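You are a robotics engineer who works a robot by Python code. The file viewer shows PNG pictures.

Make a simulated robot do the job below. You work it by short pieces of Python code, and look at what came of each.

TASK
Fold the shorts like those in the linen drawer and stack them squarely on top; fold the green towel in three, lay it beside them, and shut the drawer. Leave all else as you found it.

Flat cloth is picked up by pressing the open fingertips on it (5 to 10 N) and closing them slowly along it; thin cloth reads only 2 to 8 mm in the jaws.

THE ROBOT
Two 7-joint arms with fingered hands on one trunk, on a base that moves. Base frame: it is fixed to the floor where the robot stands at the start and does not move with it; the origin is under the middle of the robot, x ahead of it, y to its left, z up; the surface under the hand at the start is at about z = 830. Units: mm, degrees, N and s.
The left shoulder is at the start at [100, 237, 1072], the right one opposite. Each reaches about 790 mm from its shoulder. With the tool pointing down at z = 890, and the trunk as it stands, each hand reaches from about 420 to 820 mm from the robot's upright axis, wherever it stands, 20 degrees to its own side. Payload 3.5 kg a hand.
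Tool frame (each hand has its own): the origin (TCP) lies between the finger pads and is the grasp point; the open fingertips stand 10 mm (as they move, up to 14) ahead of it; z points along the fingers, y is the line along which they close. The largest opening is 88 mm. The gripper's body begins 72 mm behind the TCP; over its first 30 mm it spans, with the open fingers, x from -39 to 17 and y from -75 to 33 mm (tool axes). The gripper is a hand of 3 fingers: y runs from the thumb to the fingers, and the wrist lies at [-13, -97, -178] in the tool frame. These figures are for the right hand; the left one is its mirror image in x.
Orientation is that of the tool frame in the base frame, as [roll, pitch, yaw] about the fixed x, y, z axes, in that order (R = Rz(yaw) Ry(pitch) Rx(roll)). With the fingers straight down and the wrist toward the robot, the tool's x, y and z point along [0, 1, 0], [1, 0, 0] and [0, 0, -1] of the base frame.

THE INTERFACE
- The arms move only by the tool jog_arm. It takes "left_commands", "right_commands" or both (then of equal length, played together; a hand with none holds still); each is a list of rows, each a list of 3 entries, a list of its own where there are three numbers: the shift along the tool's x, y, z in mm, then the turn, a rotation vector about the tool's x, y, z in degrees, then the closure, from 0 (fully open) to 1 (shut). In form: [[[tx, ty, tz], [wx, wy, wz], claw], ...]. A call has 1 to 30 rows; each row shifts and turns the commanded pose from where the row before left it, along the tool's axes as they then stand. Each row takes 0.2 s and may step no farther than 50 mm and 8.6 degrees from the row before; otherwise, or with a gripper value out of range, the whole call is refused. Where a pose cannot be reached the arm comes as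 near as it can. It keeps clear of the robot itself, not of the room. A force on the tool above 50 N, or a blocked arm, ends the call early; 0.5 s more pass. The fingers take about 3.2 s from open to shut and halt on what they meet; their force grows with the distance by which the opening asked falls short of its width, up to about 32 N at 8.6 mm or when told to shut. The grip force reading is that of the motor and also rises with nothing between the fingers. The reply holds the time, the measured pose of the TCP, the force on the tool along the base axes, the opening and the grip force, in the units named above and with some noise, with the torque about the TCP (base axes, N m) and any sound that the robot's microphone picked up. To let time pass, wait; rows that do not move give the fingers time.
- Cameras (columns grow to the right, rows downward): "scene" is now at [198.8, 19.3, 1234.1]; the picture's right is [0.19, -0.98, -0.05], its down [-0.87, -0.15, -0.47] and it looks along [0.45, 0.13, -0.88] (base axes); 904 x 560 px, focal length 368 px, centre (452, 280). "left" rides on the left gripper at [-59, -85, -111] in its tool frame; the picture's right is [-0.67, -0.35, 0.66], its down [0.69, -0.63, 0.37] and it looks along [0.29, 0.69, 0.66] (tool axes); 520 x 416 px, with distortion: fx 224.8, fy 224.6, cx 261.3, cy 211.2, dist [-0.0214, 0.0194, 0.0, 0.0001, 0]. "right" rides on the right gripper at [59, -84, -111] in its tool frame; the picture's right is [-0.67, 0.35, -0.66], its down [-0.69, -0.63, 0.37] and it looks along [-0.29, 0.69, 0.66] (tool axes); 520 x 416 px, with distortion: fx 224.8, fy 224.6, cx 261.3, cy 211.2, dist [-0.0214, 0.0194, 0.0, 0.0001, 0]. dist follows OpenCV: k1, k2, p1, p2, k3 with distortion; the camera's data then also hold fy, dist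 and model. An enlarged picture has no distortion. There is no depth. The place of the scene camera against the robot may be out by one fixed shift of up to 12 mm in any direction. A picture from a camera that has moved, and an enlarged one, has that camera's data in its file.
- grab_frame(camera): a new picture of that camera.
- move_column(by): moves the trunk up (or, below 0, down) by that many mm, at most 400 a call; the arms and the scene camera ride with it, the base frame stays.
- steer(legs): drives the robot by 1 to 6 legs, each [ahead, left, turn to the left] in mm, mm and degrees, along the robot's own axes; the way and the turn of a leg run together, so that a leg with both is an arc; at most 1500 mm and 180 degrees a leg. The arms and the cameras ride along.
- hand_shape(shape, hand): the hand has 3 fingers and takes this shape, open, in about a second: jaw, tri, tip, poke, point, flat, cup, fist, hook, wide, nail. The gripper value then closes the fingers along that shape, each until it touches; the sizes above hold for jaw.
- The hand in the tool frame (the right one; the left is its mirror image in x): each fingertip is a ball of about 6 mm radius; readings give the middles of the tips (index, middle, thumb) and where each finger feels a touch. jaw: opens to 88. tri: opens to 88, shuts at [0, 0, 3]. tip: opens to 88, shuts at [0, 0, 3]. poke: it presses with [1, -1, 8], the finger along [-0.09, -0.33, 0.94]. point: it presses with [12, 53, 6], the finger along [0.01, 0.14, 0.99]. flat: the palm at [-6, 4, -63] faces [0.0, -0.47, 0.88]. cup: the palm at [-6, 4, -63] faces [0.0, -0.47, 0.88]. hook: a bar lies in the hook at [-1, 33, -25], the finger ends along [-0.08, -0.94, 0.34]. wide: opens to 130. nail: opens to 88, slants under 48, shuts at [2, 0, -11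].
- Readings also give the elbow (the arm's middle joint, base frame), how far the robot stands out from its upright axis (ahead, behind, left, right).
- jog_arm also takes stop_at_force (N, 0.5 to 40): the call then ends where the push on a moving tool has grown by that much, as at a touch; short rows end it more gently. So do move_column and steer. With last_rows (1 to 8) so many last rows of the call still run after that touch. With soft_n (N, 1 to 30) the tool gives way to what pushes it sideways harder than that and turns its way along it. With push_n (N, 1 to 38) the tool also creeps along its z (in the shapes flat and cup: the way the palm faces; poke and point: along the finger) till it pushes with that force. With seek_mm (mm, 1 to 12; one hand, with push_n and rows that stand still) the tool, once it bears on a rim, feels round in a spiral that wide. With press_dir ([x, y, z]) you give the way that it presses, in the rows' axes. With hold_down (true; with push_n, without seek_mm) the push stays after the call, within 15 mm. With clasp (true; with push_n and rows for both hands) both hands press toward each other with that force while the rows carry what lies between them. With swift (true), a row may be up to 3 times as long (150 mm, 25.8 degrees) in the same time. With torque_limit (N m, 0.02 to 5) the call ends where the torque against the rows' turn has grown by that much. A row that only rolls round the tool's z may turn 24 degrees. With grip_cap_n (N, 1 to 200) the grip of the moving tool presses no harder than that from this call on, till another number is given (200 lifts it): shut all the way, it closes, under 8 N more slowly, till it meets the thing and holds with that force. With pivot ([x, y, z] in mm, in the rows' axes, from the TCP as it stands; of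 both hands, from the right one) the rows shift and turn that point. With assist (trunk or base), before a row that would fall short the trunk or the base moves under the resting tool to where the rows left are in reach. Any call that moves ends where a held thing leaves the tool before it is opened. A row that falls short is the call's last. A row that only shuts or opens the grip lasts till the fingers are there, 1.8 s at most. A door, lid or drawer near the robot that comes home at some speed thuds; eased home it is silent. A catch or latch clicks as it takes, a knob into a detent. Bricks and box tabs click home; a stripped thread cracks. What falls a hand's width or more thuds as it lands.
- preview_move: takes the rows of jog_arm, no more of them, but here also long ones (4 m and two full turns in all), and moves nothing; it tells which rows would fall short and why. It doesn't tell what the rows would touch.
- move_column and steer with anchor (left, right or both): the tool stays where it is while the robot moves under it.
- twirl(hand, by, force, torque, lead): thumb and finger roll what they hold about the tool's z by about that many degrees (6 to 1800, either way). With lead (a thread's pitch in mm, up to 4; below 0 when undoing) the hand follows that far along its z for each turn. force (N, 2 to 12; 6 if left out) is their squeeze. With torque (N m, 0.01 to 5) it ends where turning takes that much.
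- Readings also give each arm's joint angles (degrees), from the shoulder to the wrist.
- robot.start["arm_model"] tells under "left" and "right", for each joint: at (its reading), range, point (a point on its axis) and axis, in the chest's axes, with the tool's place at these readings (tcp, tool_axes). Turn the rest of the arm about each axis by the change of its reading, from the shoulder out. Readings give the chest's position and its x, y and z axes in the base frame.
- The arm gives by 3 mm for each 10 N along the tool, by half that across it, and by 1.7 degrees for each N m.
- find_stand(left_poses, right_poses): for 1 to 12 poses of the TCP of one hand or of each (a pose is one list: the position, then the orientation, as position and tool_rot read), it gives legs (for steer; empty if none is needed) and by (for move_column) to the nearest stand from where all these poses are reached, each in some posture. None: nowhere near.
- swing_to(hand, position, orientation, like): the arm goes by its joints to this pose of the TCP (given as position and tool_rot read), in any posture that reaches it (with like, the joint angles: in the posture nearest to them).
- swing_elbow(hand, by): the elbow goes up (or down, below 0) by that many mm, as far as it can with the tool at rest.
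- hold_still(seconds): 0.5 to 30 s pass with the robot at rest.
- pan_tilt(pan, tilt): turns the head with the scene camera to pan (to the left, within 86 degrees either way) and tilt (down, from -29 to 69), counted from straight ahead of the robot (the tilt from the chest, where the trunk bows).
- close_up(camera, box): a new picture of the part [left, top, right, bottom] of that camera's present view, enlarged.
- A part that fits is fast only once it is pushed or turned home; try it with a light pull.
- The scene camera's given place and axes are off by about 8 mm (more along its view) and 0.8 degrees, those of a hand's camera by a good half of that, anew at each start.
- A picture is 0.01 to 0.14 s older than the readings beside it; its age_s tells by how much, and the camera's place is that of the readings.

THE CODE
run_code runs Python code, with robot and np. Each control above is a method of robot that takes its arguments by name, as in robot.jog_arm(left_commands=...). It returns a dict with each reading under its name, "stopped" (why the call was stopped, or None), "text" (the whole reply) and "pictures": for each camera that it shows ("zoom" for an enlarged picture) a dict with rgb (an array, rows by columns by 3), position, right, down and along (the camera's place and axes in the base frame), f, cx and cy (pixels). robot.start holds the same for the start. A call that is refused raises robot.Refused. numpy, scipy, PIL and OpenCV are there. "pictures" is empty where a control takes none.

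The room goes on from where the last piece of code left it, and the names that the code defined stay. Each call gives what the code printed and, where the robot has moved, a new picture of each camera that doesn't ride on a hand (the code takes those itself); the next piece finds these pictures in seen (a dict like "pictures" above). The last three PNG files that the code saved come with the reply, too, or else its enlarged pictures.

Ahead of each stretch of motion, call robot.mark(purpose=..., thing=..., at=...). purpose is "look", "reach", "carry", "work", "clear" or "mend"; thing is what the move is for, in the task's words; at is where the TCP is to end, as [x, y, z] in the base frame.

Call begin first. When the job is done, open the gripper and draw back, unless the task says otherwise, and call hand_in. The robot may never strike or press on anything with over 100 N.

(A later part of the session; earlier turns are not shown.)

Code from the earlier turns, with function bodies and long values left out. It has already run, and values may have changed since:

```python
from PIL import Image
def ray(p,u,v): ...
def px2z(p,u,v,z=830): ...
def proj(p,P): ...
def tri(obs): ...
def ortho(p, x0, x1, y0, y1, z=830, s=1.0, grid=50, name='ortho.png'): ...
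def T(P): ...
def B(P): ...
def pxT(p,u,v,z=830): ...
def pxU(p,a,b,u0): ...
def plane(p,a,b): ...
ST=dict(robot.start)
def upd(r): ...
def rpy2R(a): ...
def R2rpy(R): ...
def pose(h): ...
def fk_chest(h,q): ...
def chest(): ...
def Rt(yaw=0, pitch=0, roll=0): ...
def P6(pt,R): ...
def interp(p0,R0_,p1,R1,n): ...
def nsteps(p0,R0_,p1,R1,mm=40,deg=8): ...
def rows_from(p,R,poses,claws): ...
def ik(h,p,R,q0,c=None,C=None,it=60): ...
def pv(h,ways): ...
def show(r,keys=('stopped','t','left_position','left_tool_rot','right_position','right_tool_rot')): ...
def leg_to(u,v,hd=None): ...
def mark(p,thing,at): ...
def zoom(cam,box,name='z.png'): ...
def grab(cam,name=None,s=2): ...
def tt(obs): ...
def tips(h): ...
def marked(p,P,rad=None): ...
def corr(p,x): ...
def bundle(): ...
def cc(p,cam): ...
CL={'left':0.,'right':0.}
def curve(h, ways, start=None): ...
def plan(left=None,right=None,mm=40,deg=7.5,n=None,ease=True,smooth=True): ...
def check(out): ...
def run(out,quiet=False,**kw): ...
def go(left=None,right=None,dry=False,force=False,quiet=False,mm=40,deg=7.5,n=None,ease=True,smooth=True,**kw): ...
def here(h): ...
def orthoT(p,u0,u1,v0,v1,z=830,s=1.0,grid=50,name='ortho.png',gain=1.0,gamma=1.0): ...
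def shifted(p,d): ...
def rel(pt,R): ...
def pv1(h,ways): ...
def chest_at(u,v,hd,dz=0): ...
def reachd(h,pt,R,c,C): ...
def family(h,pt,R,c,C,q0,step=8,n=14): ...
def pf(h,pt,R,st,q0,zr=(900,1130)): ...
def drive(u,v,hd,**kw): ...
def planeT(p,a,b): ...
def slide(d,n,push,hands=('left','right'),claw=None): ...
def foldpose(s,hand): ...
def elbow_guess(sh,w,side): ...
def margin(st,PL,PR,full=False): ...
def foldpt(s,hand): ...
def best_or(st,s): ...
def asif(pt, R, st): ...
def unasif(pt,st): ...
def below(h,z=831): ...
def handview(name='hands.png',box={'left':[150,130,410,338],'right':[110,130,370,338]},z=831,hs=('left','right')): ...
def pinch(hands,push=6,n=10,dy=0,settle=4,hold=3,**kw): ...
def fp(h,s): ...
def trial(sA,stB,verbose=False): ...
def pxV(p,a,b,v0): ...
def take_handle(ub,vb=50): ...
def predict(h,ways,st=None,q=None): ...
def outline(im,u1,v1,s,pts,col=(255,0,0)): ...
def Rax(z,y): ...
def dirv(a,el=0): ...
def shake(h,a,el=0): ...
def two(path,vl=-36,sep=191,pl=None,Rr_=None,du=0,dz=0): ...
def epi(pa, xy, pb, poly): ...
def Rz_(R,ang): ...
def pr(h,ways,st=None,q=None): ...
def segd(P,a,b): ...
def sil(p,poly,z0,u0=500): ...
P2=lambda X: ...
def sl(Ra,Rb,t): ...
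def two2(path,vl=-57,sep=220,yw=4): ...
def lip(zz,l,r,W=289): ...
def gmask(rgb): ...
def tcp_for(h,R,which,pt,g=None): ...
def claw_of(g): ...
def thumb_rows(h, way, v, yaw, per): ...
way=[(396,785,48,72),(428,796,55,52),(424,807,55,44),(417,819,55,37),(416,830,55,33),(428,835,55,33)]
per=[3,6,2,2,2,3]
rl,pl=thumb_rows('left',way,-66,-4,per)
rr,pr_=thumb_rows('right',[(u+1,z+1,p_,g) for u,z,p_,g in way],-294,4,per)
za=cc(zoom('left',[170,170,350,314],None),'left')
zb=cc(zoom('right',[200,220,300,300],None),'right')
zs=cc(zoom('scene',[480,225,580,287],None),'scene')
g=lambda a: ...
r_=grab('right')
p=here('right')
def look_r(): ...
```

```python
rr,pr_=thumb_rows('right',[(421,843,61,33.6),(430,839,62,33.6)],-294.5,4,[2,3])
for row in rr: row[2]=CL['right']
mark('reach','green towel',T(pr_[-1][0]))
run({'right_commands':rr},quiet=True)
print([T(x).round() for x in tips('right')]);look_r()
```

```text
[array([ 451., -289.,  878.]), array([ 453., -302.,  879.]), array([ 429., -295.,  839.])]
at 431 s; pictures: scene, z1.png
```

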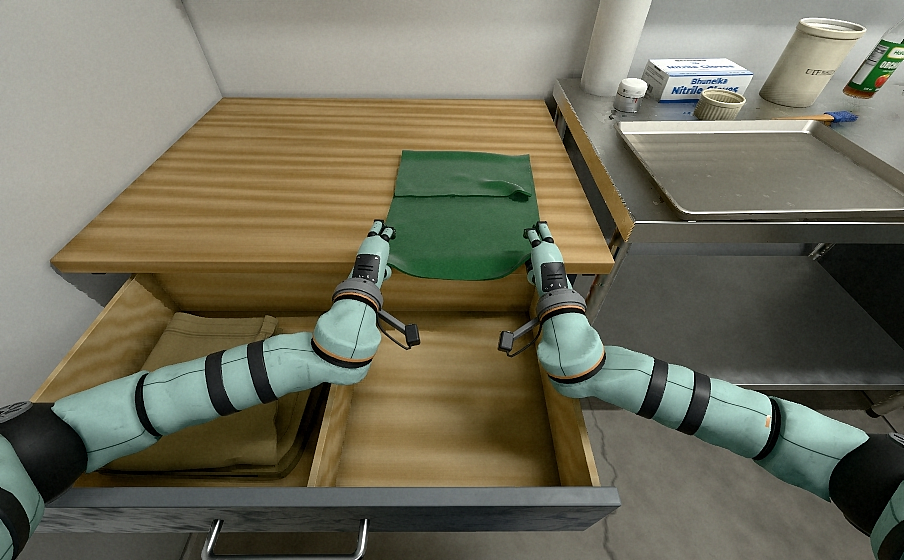

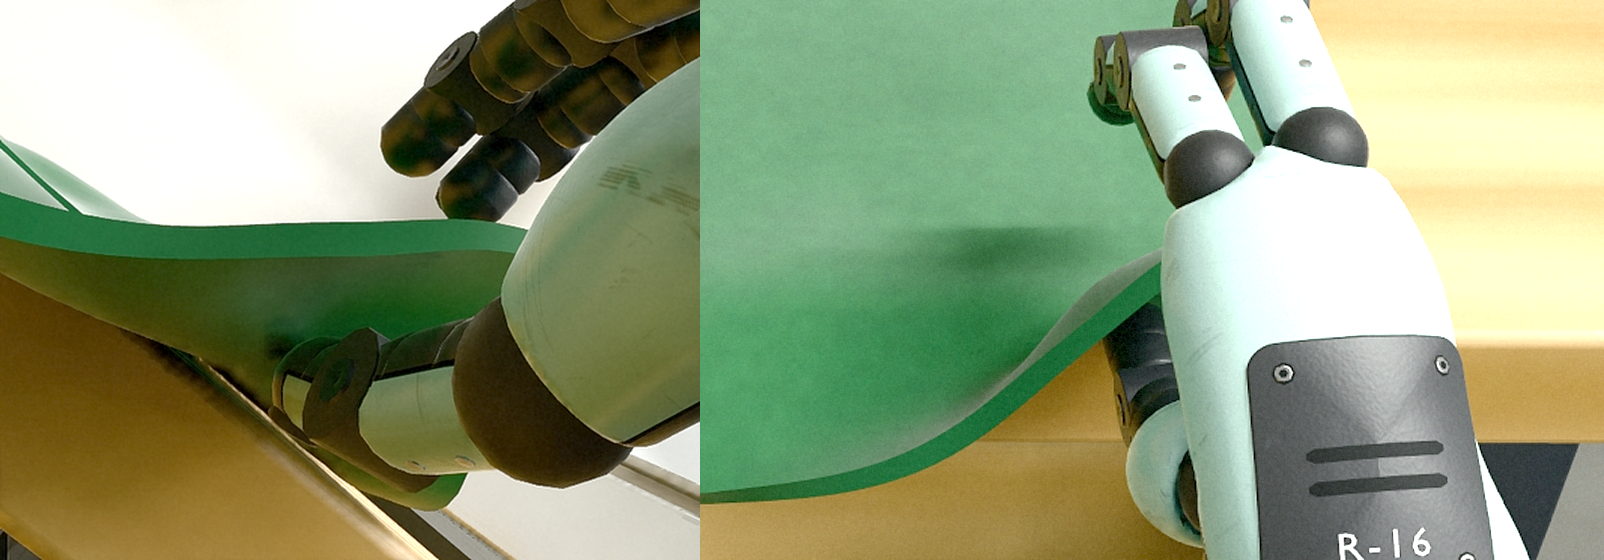

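```python
mark('work','green towel',here('left')+[-7,0,-11])
out={}
for h,dy,dz in(('left',-12,0),('right',-15,1.5)):
    c0=CL[h];cs=np.linspace(c0,1,7)[1:]
    out[h+'_commands']=[[[0,dy/6,dz/6],[0,0,0],float(c_)] for c_ in cs]+[[[0,0,0],[0,0,0],1.0]]*3
run(out);print(ST['left_fingertips'],ST['right_fingertips'])
def hands(name='h.png',bl=[170,170,350,314],br=[170,170,350,314]):
    za=cc(zoom('left',bl,None),'left');zb=cc(zoom('right',br,None),'right')
    Image.fromarray(np.clip(255*(np.hstack([za['rgb'],zb['rgb']])/255*1.3)**.75,0,255).astype(np.uint8)).resize((1820,728),Image.LANCZOS).save(name);return za,zb
za,zb=hands();zz=cc(zoom('scene',[330,140,620,320],'z1.png'),'scene')
```

```text
stopped: None t 433.7
  left T [433.4 -66.3 844.6] rot [125.4  -0.1  95.9] F [ 3.  -0.1  0.3] gap 0.0 gf 31.6 q [ 56.2  41.3 -61.2 101.8 -17.1 -73.6 115.4] elb [ 94.5 212.8 906. ]
  right T [ 432.5 -294.9  845.7] rot [118.    0.  104.4] F [-0.1 -0.5 -1.8] gap 0.0 gf 31.8 q [ 51.4  44.4 -59.9 101.  -31.1 -70.7 123.3] elb [  76.4 -560.9  898. ]
  robot [-212.4 -167.7] 10.3 chest [-168.8 -165.4 1073.8] 13.7 [-156.0, 299.0] [660.0, 260.0, 440.0, 470.0]
  >> left_mean force: [2.96, 0.47, 0.26]
  >> right_mean force: [0.0, -0.57, -1.69]
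[[-5.9, 3.2, 3.8], [9.8, 2.4, 2.9], [0.5, -7.5, 2.9]] [[2.9, 1.8, 2.7], [-10.4, 2.5, 3.8], [-0.7, -11.1, 2.6]]
at 434 s; pictures: scene, h.png, z1.png
```

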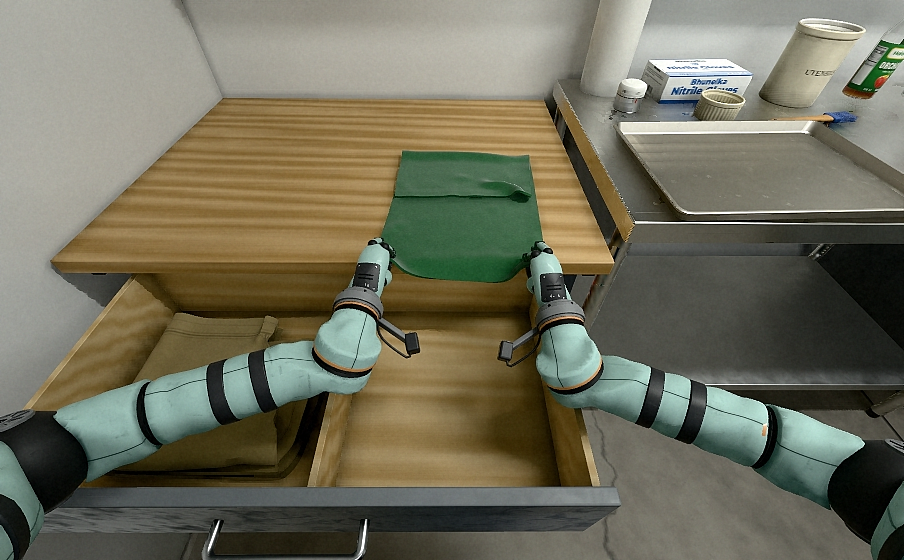

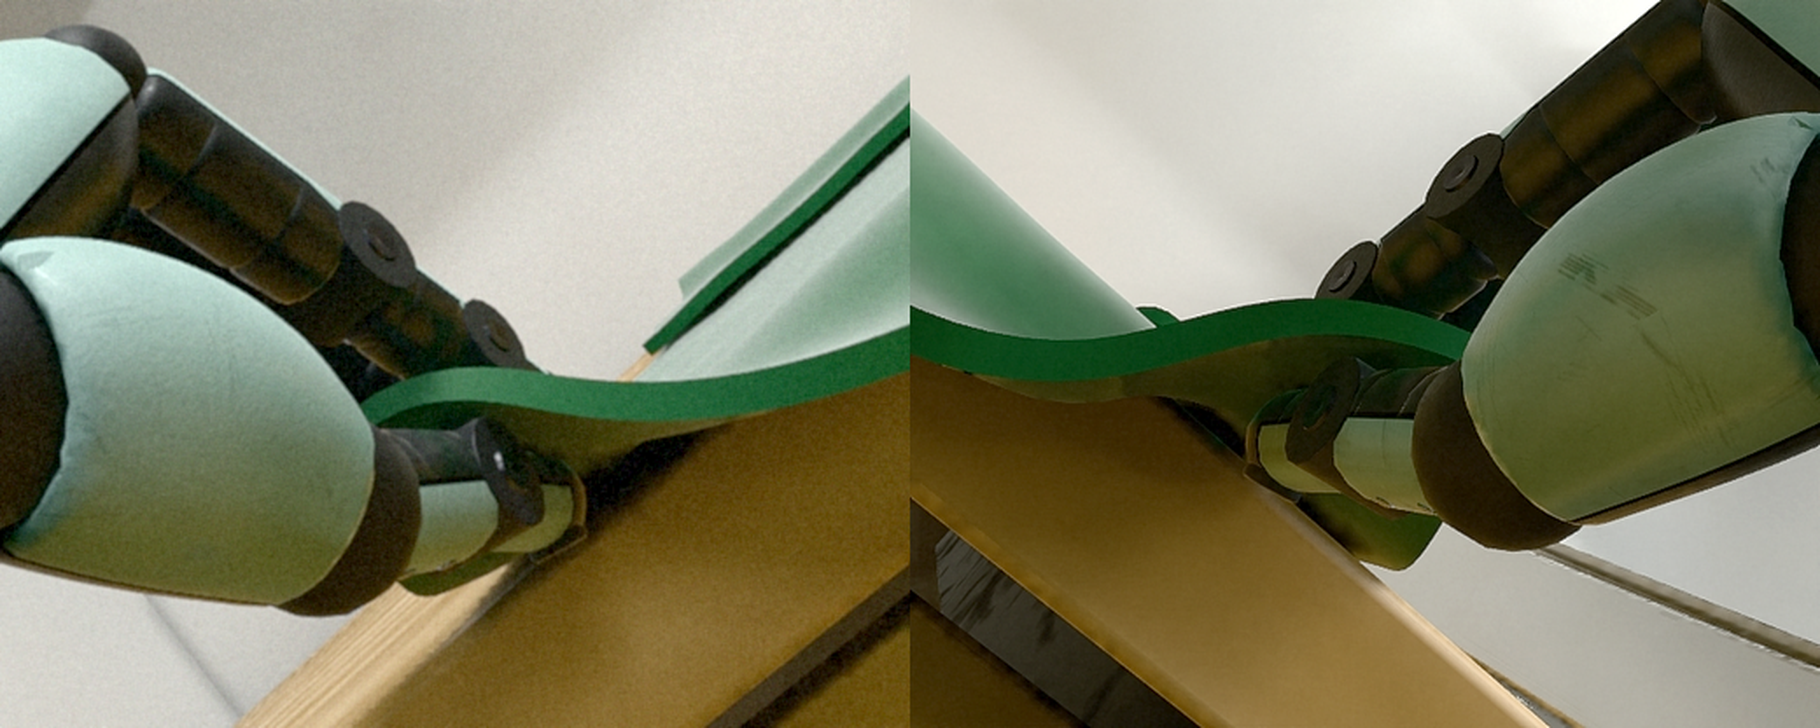

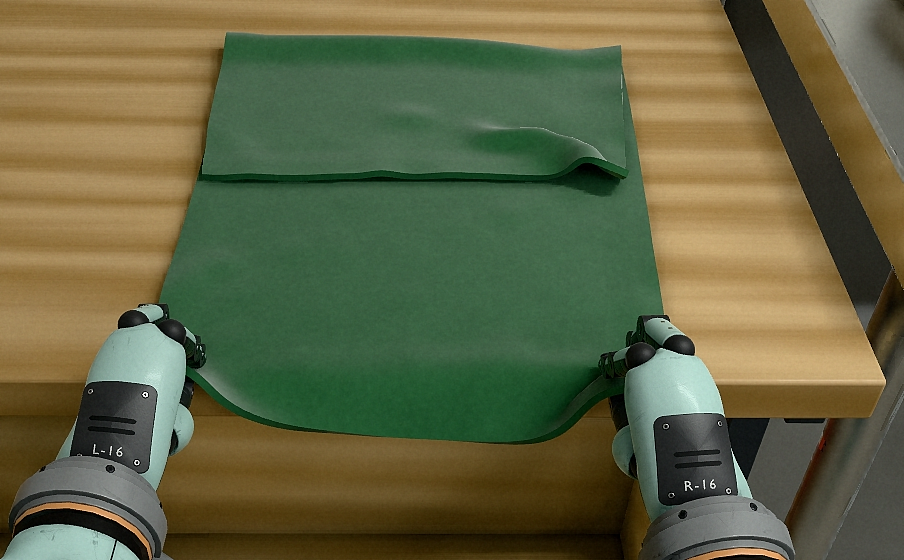

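```python
def two3(path,vl=-53,sep=230,du=0,yw=4):
    return [([u+du/2,vl,z],Rt(-yw,p_),1) for u,z,p_ in path],[([u-du/2,vl-sep,z],Rt(yw,p_),1) for u,z,p_ in path]
WL=[([390,-62,868],Rt(-4,48),1),([326,-56,890],Rt(-4,36),1),([262,-53,905],Rt(-4,24),1)]
WR=[([393,-291,868],Rt(4,51),1),([332,-286,890],Rt(4,37),1),([269,-283,905],Rt(4,24),1)]
FL,FR=two3([(300,950,18),(365,985,10),(440,985,4),(515,930,0),(555,880,0),(568,860,0)])
predict('left',WL+FL);predict('right',WR+FR)
go(WL+FL,WR+FR,mm=30,dry=True)
```

```text
left [390 -62 868] [ 54.  45. -57. 115.  -2. -82. 107.] 0.0 elb [ 85. 230. 911.] wr [194. -36. 915.]
   left [326 -56 890] [  52.   46.  -49.  131.   23. -100.  101.] 0.0 elb [ 76. 240. 910.] wr [144. -31. 977.]
   left [262 -53 905] [  49.   40.  -39.  142.   50. -126.  105.] 0.1 elb [ 73. 220. 889.] wr [ 102.  -29. 1028.]
   left [300. -53. 950.] [  59.   38.  -29.  132.   70. -134.  104.] 0.0 elb [113. 198. 919.] wr [ 154.  -30. 1089.]
   left [365. -53. 985.] [  70.   36.  -25.  112.   79. -131.   95.] 0.0 elb [148. 173. 964.] wr [ 240.  -32. 1143.]
   left [440. -53. 985.] [  78.   31.  -25.   88.   73. -119.   77.] 0.0 elb [169. 139. 992.] wr [ 332.  -33. 1156.]
   left [515. -53. 930.] [ 84.  25. -28.  58.  62. -96.  57.] 0.0 elb [ 182.   97. 1012.] wr [ 419.  -34. 1108.]
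   left [555. -53. 880.] [ 90.  19. -31.  32.  57. -75.  41.] 0.0 elb [ 187.   54. 1032.] wr [ 459.  -34. 1058.]
   left [568. -53. 860.] [ 97.  13. -34.  11.  59. -61.  29.] 3.0 elb [ 186.   16. 1059.] wr [ 468.  -33. 1037.]
   right [ 393 -291  868] [ 51.  48. -56. 115.  -8. -78. 109.] 0.1 elb [  73. -577.  910.] wr [ 195. -317.  905.]
   right [ 332 -286  890] [ 50.  48. -48. 131.  21. -96. 100.] 0.0 elb [  71. -581.  912.] wr [ 149. -311.  974.]
   right [ 269 -283  905] [  49.   42.  -38.  141.   50. -124.  104.] 0.1 elb [  74. -558.  893.] wr [ 109. -307. 1028.]
   right [ 300. -283.  950.] [  58.   39.  -29.  133.   70. -133.  104.] 0.0 elb [ 113. -535.  922.] wr [ 154. -306. 1089.]
   right [ 365. -283.  985.] [  70.   37.  -25.  113.   80. -130.   95.] 0.0 elb [ 148. -511.  966.] wr [ 240. -304. 1143.]
   right [ 440. -283.  985.] [  78.   32.  -25.   88.   74. -119.   78.] 0.0 elb [ 170. -475.  992.] wr [ 332. -303. 1156.]
   right [ 515. -283.  930.] [ 84.  26. -28.  59.  63. -97.  57.] 0.0 elb [ 183. -433. 1010.] wr [ 419. -302. 1108.]
   right [ 555. -283.  880.] [ 89.  20. -31.  34.  57. -76.  42.] 0.2 elb [ 188. -392. 1028.] wr [ 459. -302. 1058.]
   right [ 568. -283.  860.] [ 97.  14. -33.  11.  58. -62.  29.] 1.5 elb [ 188. -349. 1059.] wr [ 470. -303. 1037.]
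23 rows: every row is in reach
at 434 s; pictures: scene
```

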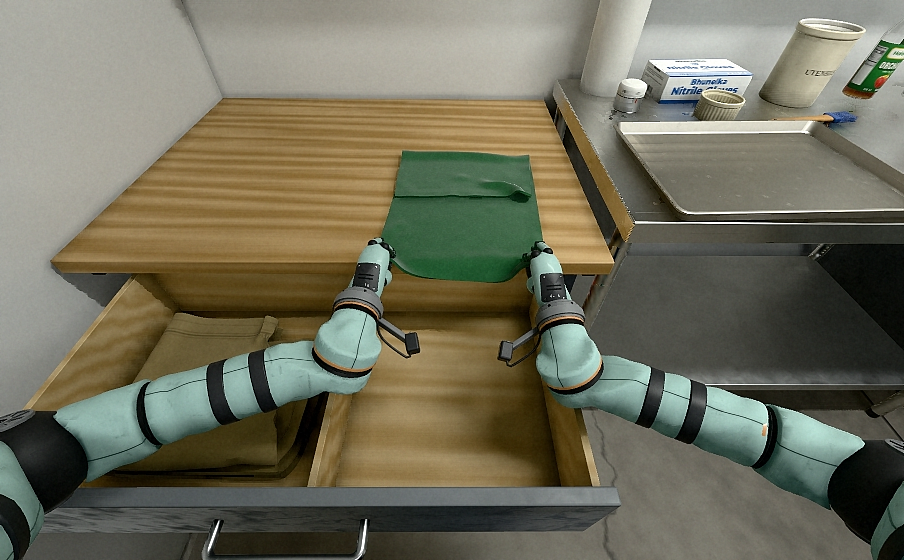

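```python
WL[-1]=([275,-53,903],Rt(-4,26),1);WR[-1]=([282,-283,903],Rt(4,26),1)
mark('work','green towel',WL[-1][0])
go(WL,WR,mm=14,deg=5)
s=grab('scene');S=cc(s,'scene');zz=cc(zoom('scene',[310,180,630,380],'z1.png'),'scene')
orthoT(zz,250,700,-400,60,z=838,s=2,gain=1.3,gamma=.8,name='o.png');
```

```text
stopped: None t 437.4
  left T [274.  -52.5 902.3] rot [153.8   0.1  96. ] F [ 1.5 -0.9  0.4] gap 0.0 gf 31.7 q [  50.2   42.7  -41.1  140.9   45.4 -121.3  104.4] elb [ 75.1 229.4 897. ]
  right T [ 282.2 -282.4  903.5] rot [154.    0.1 104. ] F [ 1.9  0.4 -1.2] gap 0.0 gf 32.4 q [  49.4   43.   -39.   139.9   45.4 -119.8  102.2] elb [  75.4 -560.7  896. ]
  robot [-212.4 -167.7] 10.3 chest [-169.5 -165.3 1074. ] 13.6 [-156.0, 299.0] [520.0, 260.0, 470.0, 470.0]
at 438 s; pictures: scene, z1.png, o.png
```

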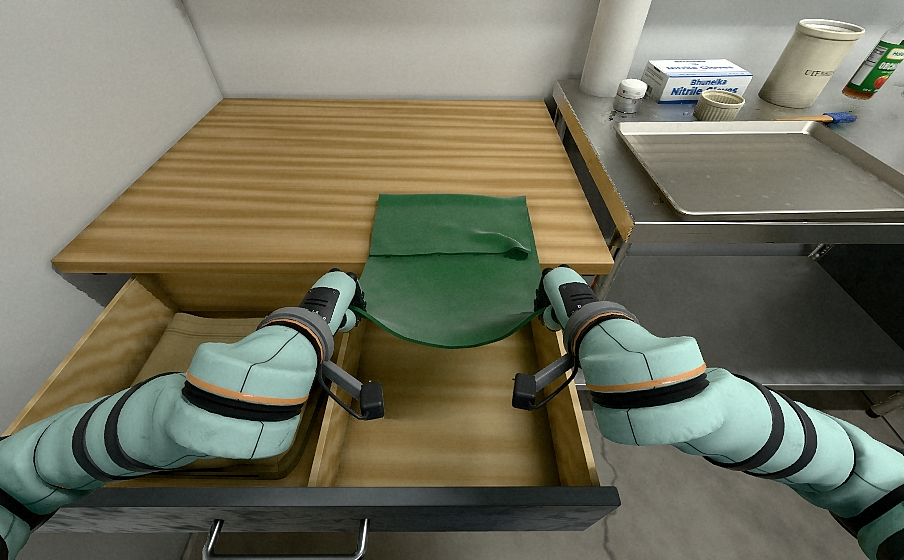

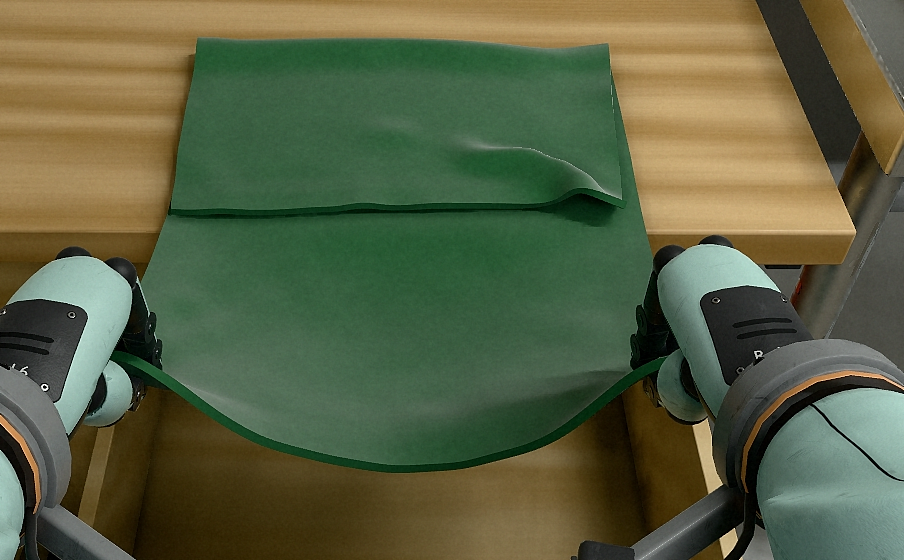

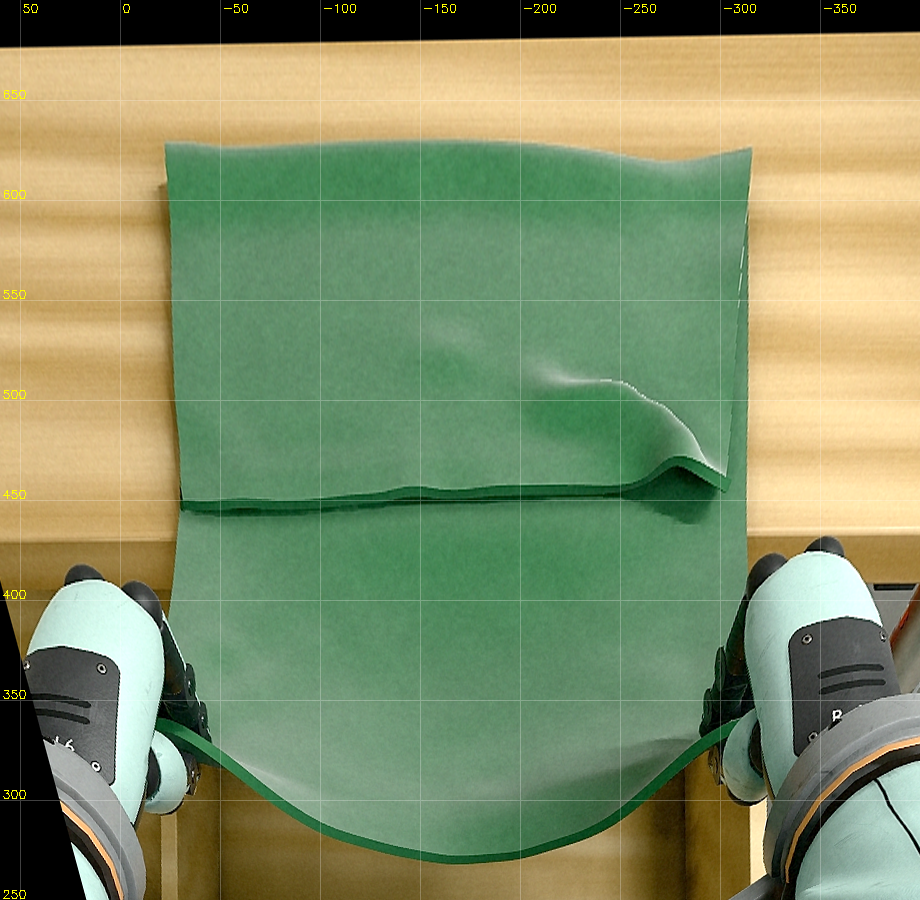

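```python
WL=[([262,-52.5,906],Rt(-4,24),1)];WR=[([270,-283,906],Rt(4,24),1)]
FL,FR=two3([(292,946,18),(347,986,11),(418,1001,5),(486,971,1),(535,917,0),(555,880,0)],vl=-54,sep=232,du=-3)
mark('work','green towel',FL[-1][0])
go(WL+FL,WR+FR,mm=16,deg=5)
s=grab('scene');S=cc(s,'scene');zz=cc(zoom('scene',[310,150,630,350],'z1.png'),'scene')
orthoT(zz,330,720,-400,60,z=845,s=2,gain=1.3,gamma=.8,name='o.png');
l=grab('left'); r_=grab('right')
Image.fromarray(np.clip(255*(np.hstack([l['rgb'],r_['rgb']])/255*1.3)**.75,0,255).astype(np.uint8)).resize((1820,728),Image.LANCZOS).save('h.png')
```

```text
stopped: None t 444.7
  left T [553.5 -53.9 879.1] rot [179.9   0.2  96.1] F [0.9 0.  1. ] gap 0.0 gf 32.3 q [ 87.8  20.  -30.   39.   56.3 -79.3  45. ] elb [ 185.5   66.7 1021. ]
  right T [ 556.9 -286.4  879.4] rot [179.8   0.  103.8] F [ 0.6  0.8 -0.1] gap 0.0 gf 31.6 q [ 87.6  21.4 -30.4  39.   57.1 -79.   44.3] elb [ 187.8 -401.9 1022. ]
  robot [-212.4 -167.7] 10.3 chest [-167.3 -165.3 1073.6] 13.8 [-156.0, 299.0] [810.0, 260.0, 310.0, 320.0]
at 445 s; pictures: scene, z1.png, o.png, h.png
```

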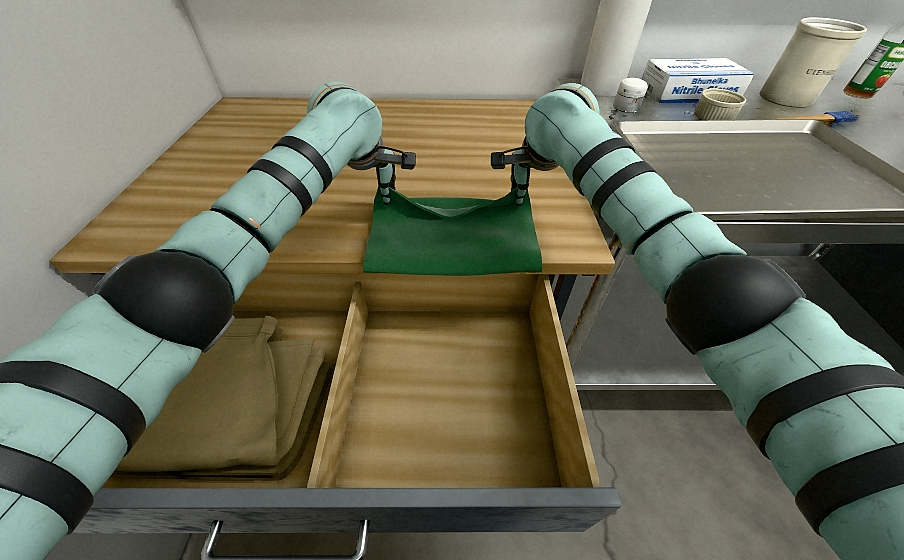

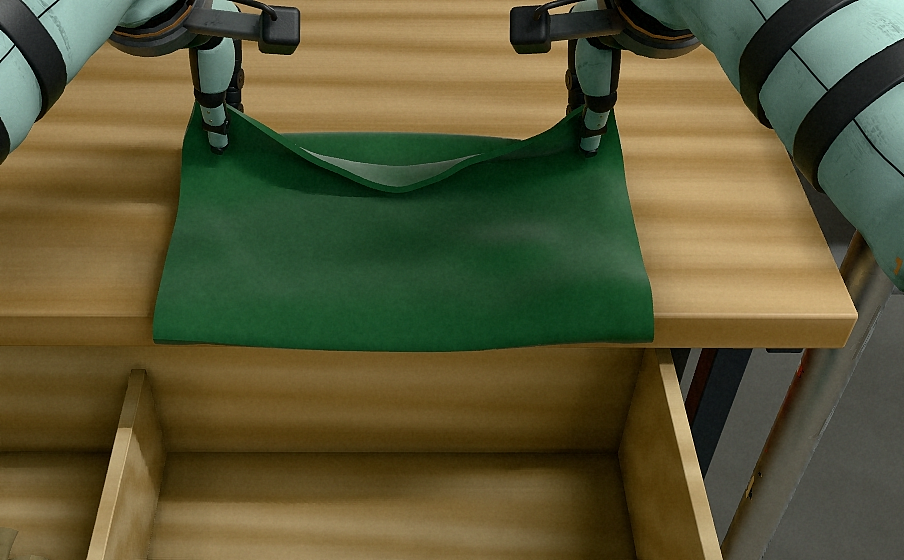

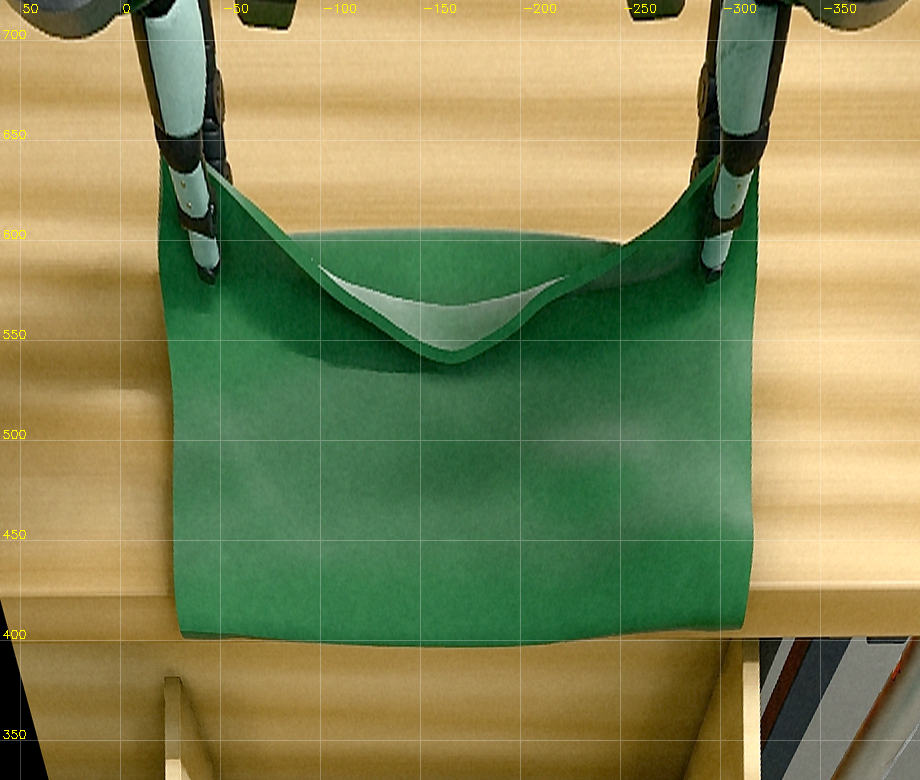

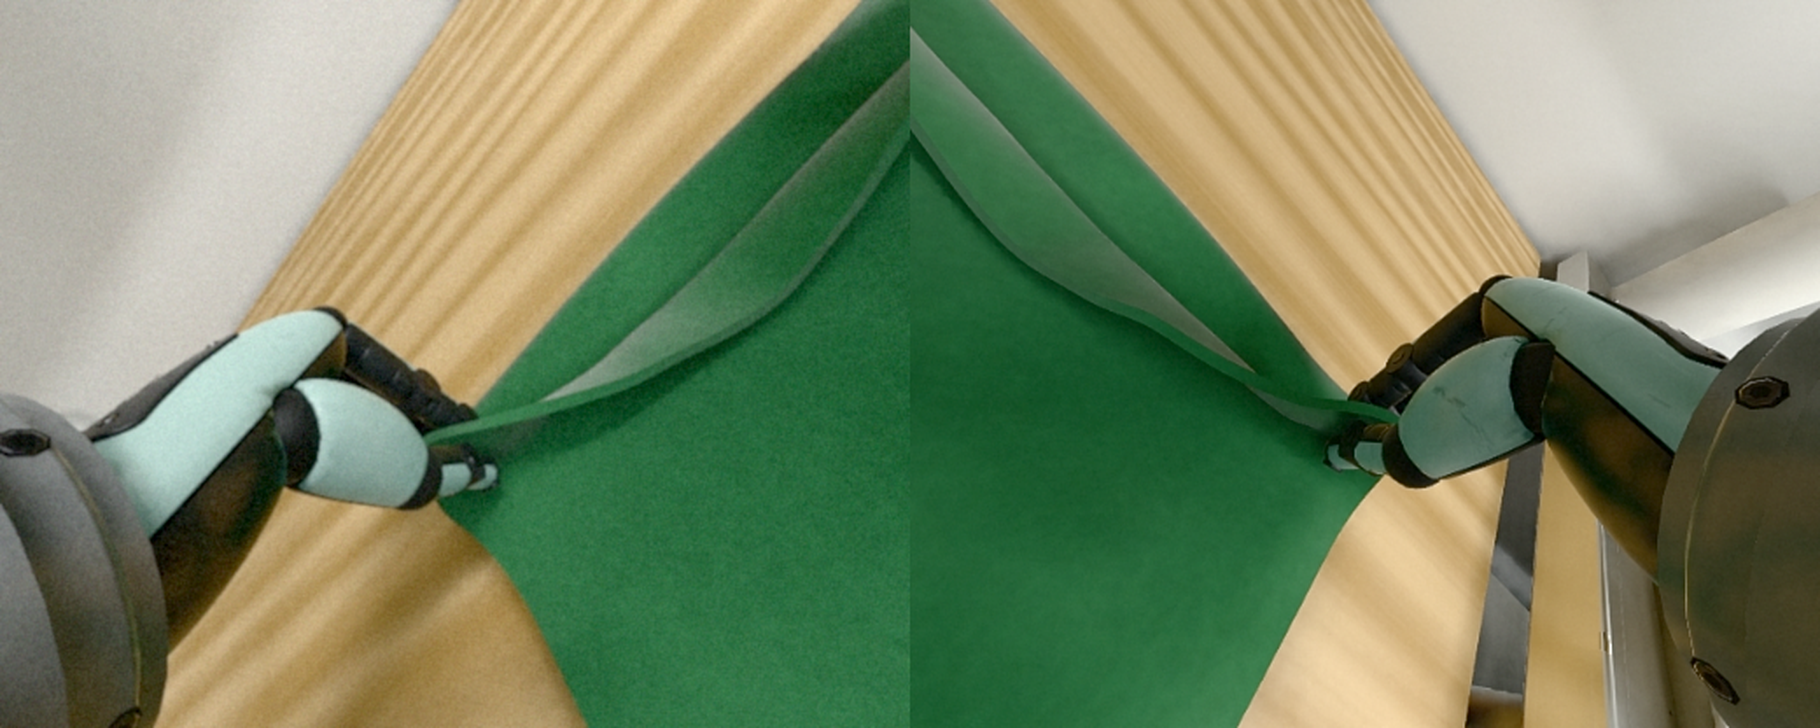

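```python
WL=[([558,-51,872],Rt(-2,0,-10),1)];WR=[([561,-289.5,872],Rt(2,0,10),1)]
go(WL,WR,mm=5,deg=3)
def view(name='z1.png',box=[340,160,580,310]):
    zz=cc(zoom('scene',box,None),'scene');Image.fromarray(np.clip(255*(zz['rgb']/255*1.3)**.75,0,255).astype(np.uint8)).save(name);return zz
zz=view()
```

```text
stopped: None t 446.2
  left T [558.2 -50.8 872.6] rot [-179.9    9.9   98.2] F [0.  0.1 0.2] gap 0.0 gf 31.5 q [ 86.   21.  -25.8  37.6  60.1 -74.6  43.5] elb [ 184.3   77.1 1014. ]
  right T [ 560.6 -289.7  871.5] rot [-179.9  -10.1  102.2] F [-0.8  1.3  0.1] gap 0.0 gf 32.0 q [ 85.5  22.5 -25.9  37.5  61.5 -74.2  41.9] elb [ 185.7 -413.7 1014. ]
  robot [-212.4 -167.7] 10.3 chest [-167.2 -165.3 1073.6] 13.8 [-156.0, 299.0] [810.0, 260.0, 320.0, 320.0]
at 446 s; pictures: scene, z1.png
```

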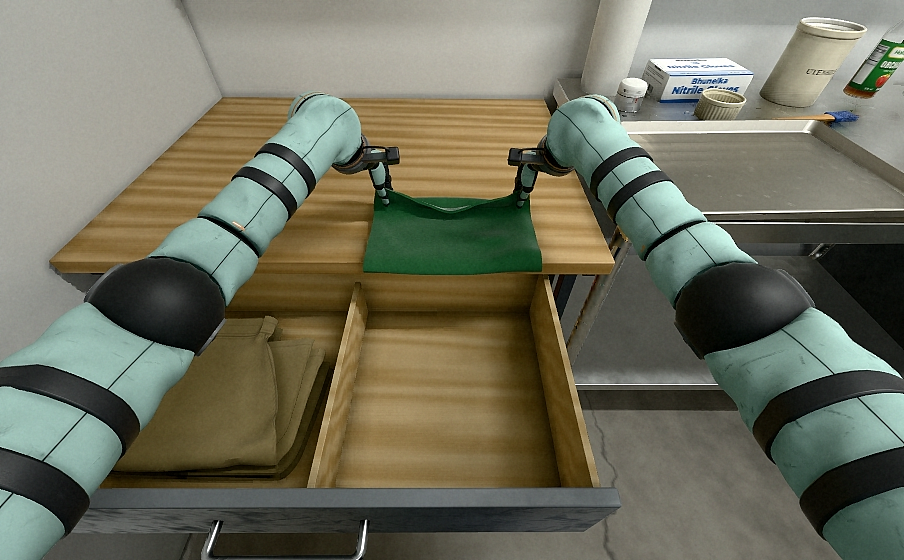

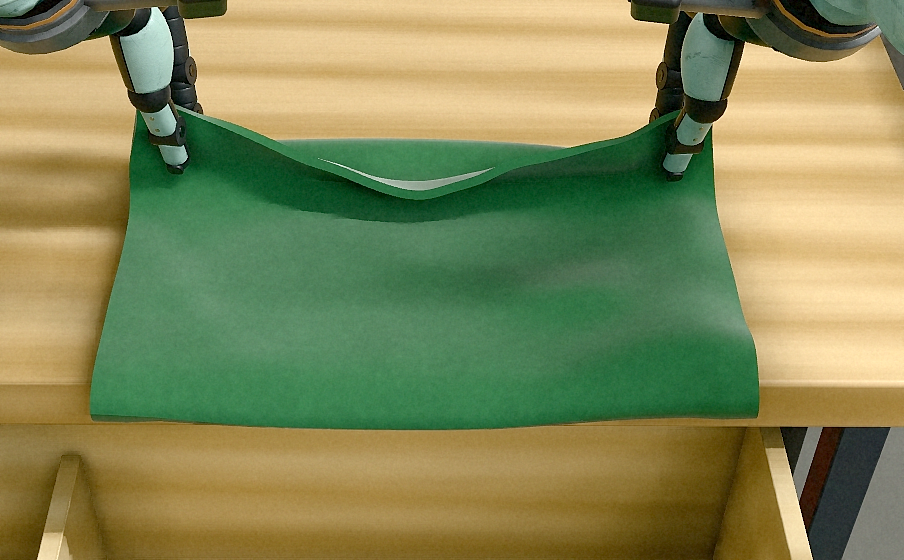

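```python
WL=[([562,-48.5,866],Rt(0,0,-18),1)];WR=[([564,-292,866],Rt(0,0,18),1)]
go(WL,WR,mm=4,deg=3)
zz=view()
```

```text
stopped: None t 447.6
  left T [561.4 -48.7 865.9] rot [-179.8   18.   100.3] F [0.5 0.2 1.2] gap 0.0 gf 31.8 q [ 83.7  21.8 -22.4  37.3  63.1 -70.6  42.4] elb [ 181.7   85.6 1005. ]
  right T [ 564.2 -292.2  866.5] rot [-179.7  -18.1   99.6] F [-0.3  0.8 -0.1] gap 0.0 gf 31.9 q [ 83.6  23.2 -22.5  36.8  64.4 -70.5  41.4] elb [ 183.3 -421.4 1007. ]
  robot [-212.4 -167.7] 10.3 chest [-167.2 -165.3 1073.6] 13.8 [-156.0, 299.0] [810.0, 260.0, 320.0, 330.0]
at 448 s; pictures: scene, z1.png
```

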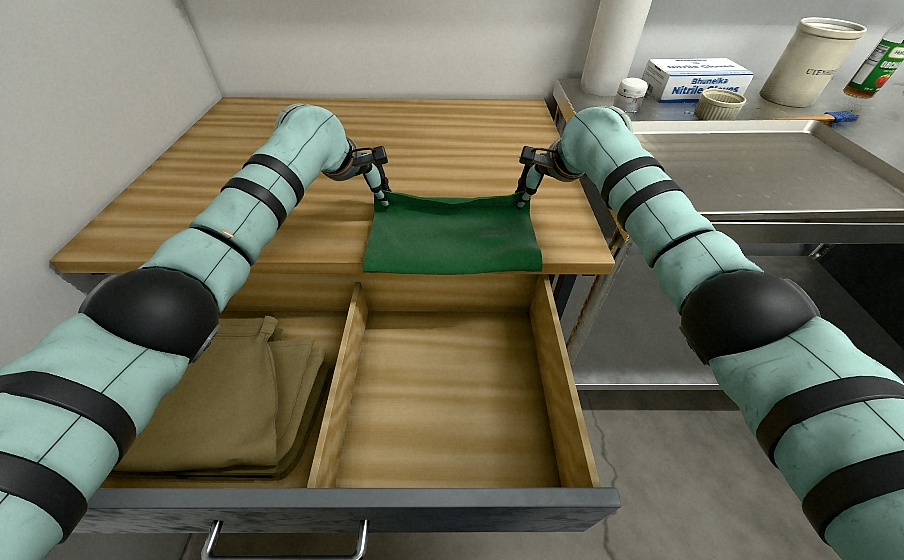

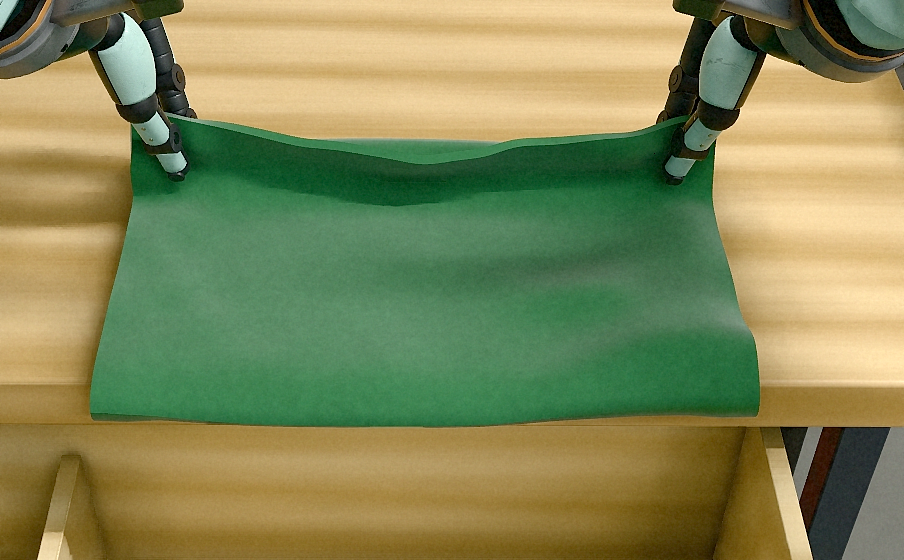

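```python
mark('clear','green towel',[588,-48,872])
out={}
for h,ro in(('left',-18),('right',18)):
    p0,R0=pose(h);p=T(p0);poses=[];cl=[]
    for i in range(1,9):
        t=i/8;poses.append((B(p+[25*t,0,4*t]),Rt(0,8*t,ro)));cl.append(float(1-0.48*min(1,(i+.7)/8)))
    out[h+'_commands']=rows_from(p0,R0,poses,cl)
print(check(out));run(out)
zz=view();za,zb=hands()
```

```text
every row is in reach
stopped: None t 449.8
  left T [587.2 -48.5 869.4] rot [171.5  17.6  97. ] F [-0.3 -0.  -0.4] gap 40.3 gf 0.0 q [ 84.6  21.  -23.3  32.9  59.2 -57.7  34.6] elb [ 182.6   79.4 1008. ]
  right T [ 589.5 -292.3  870. ] rot [171.4 -17.8 103.1] F [-1.7 -0.7 -1. ] gap 40.9 gf 0.1 q [ 84.   22.5 -23.2  33.5  60.5 -57.8  33.7] elb [ 183.2 -416.3 1007. ]
  robot [-212.4 -167.7] 10.3 chest [-167.1 -165.3 1073.6] 13.8 [-156.0, 299.0] [860.0, 260.0, 320.0, 320.0]
at 450 s; pictures: scene, z1.png, h.png
```

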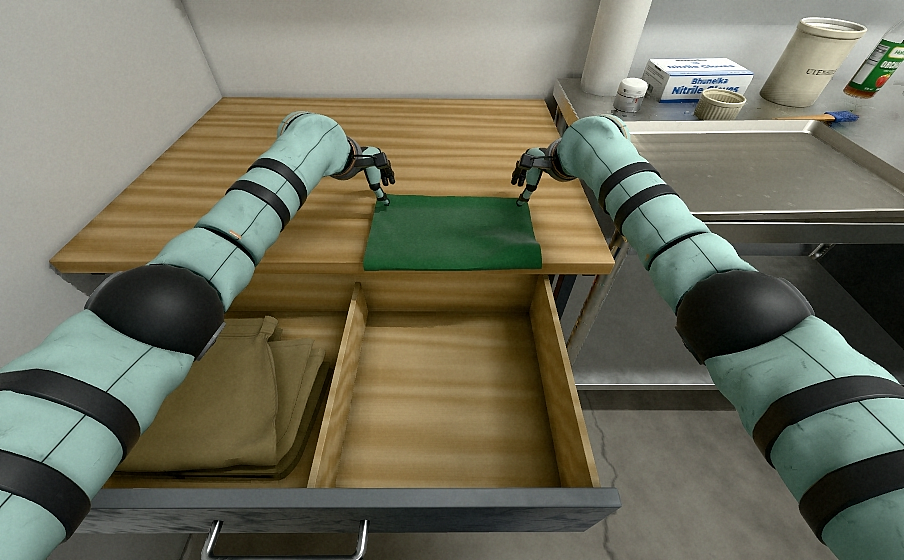

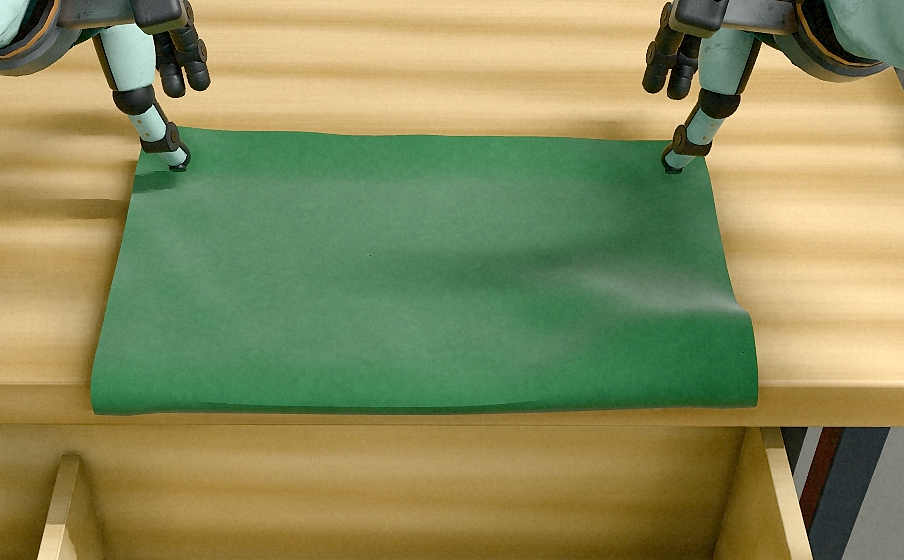

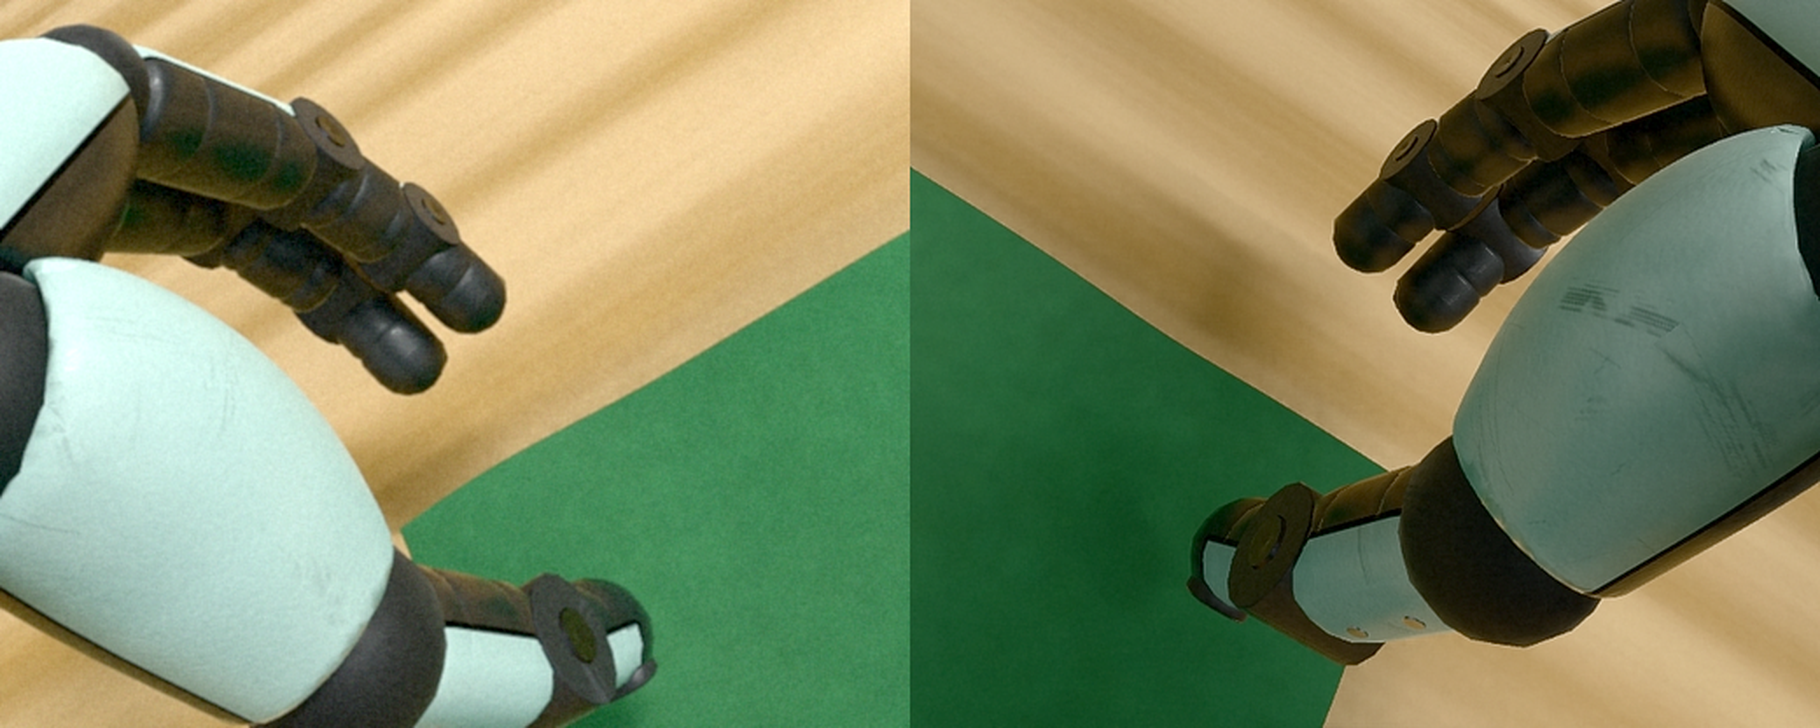

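```python
RL,RR=Rt(-4,45),Rt(4,45)
mark('reach','green towel',[432,-72,862])
WL=[([570,-52,900],Rt(-1,15,-13),.45),([490,-62,925],Rt(-3,30,-5),.2),([425,-70,900],Rt(-4,43),.1),([432,-72,862],RL,.1)]
WR=[([572,-287,900],Rt(1,15,13),.45),([490,-275,925],Rt(3,30,5),.2),([425,-266,900],Rt(4,43),.1),([432,-264,862],RR,.1)]
go(WL,WR,mm=20,deg=6)
s=grab('scene');S=cc(s,'scene');zz=view()
orthoT(zz,380,680,-380,40,z=850,s=2.4,gain=1.3,gamma=.8,name='o.png');
l=grab('left'); r_=grab('right')
Image.fromarray(np.clip(255*(np.hstack([l['rgb'],r_['rgb']])/255*1.3)**.75,0,255).astype(np.uint8)).resize((1820,728),Image.LANCZOS).save('h.png')
```

```text
stopped: stopped in row 14 (left hand): the arm was blocked; the commanded pose is now the measured one t 452.9
  left T [422.8 -71.1 901. ] rot [136.7   0.3  96.2] F [ 1.3 -0.6 -0.3] gap 79.4 gf 0.0 q [ 48.4  29.6 -34.2 110.7   5.5 -76.2  77.3] elb [ 75.4 173.5 860. ]
  right T [ 422.2 -265.5  898.3] rot [137.   -0.3 103.8] F [ 0.1 -0.7 -3.9] gap 78.5 gf 0.1 q [ 47.3  30.2 -33.3 111.4   5.8 -76.1  76.7] elb [  73.6 -507.6  858. ]
  robot [-212.4 -167.7] 10.3 chest [-170.  -165.9 1073.6] 13.6 [-156.0, 299.0] [680.0, 260.0, 410.0, 420.0]
at 453 s; pictures: scene, z1.png, o.png, h.png
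```

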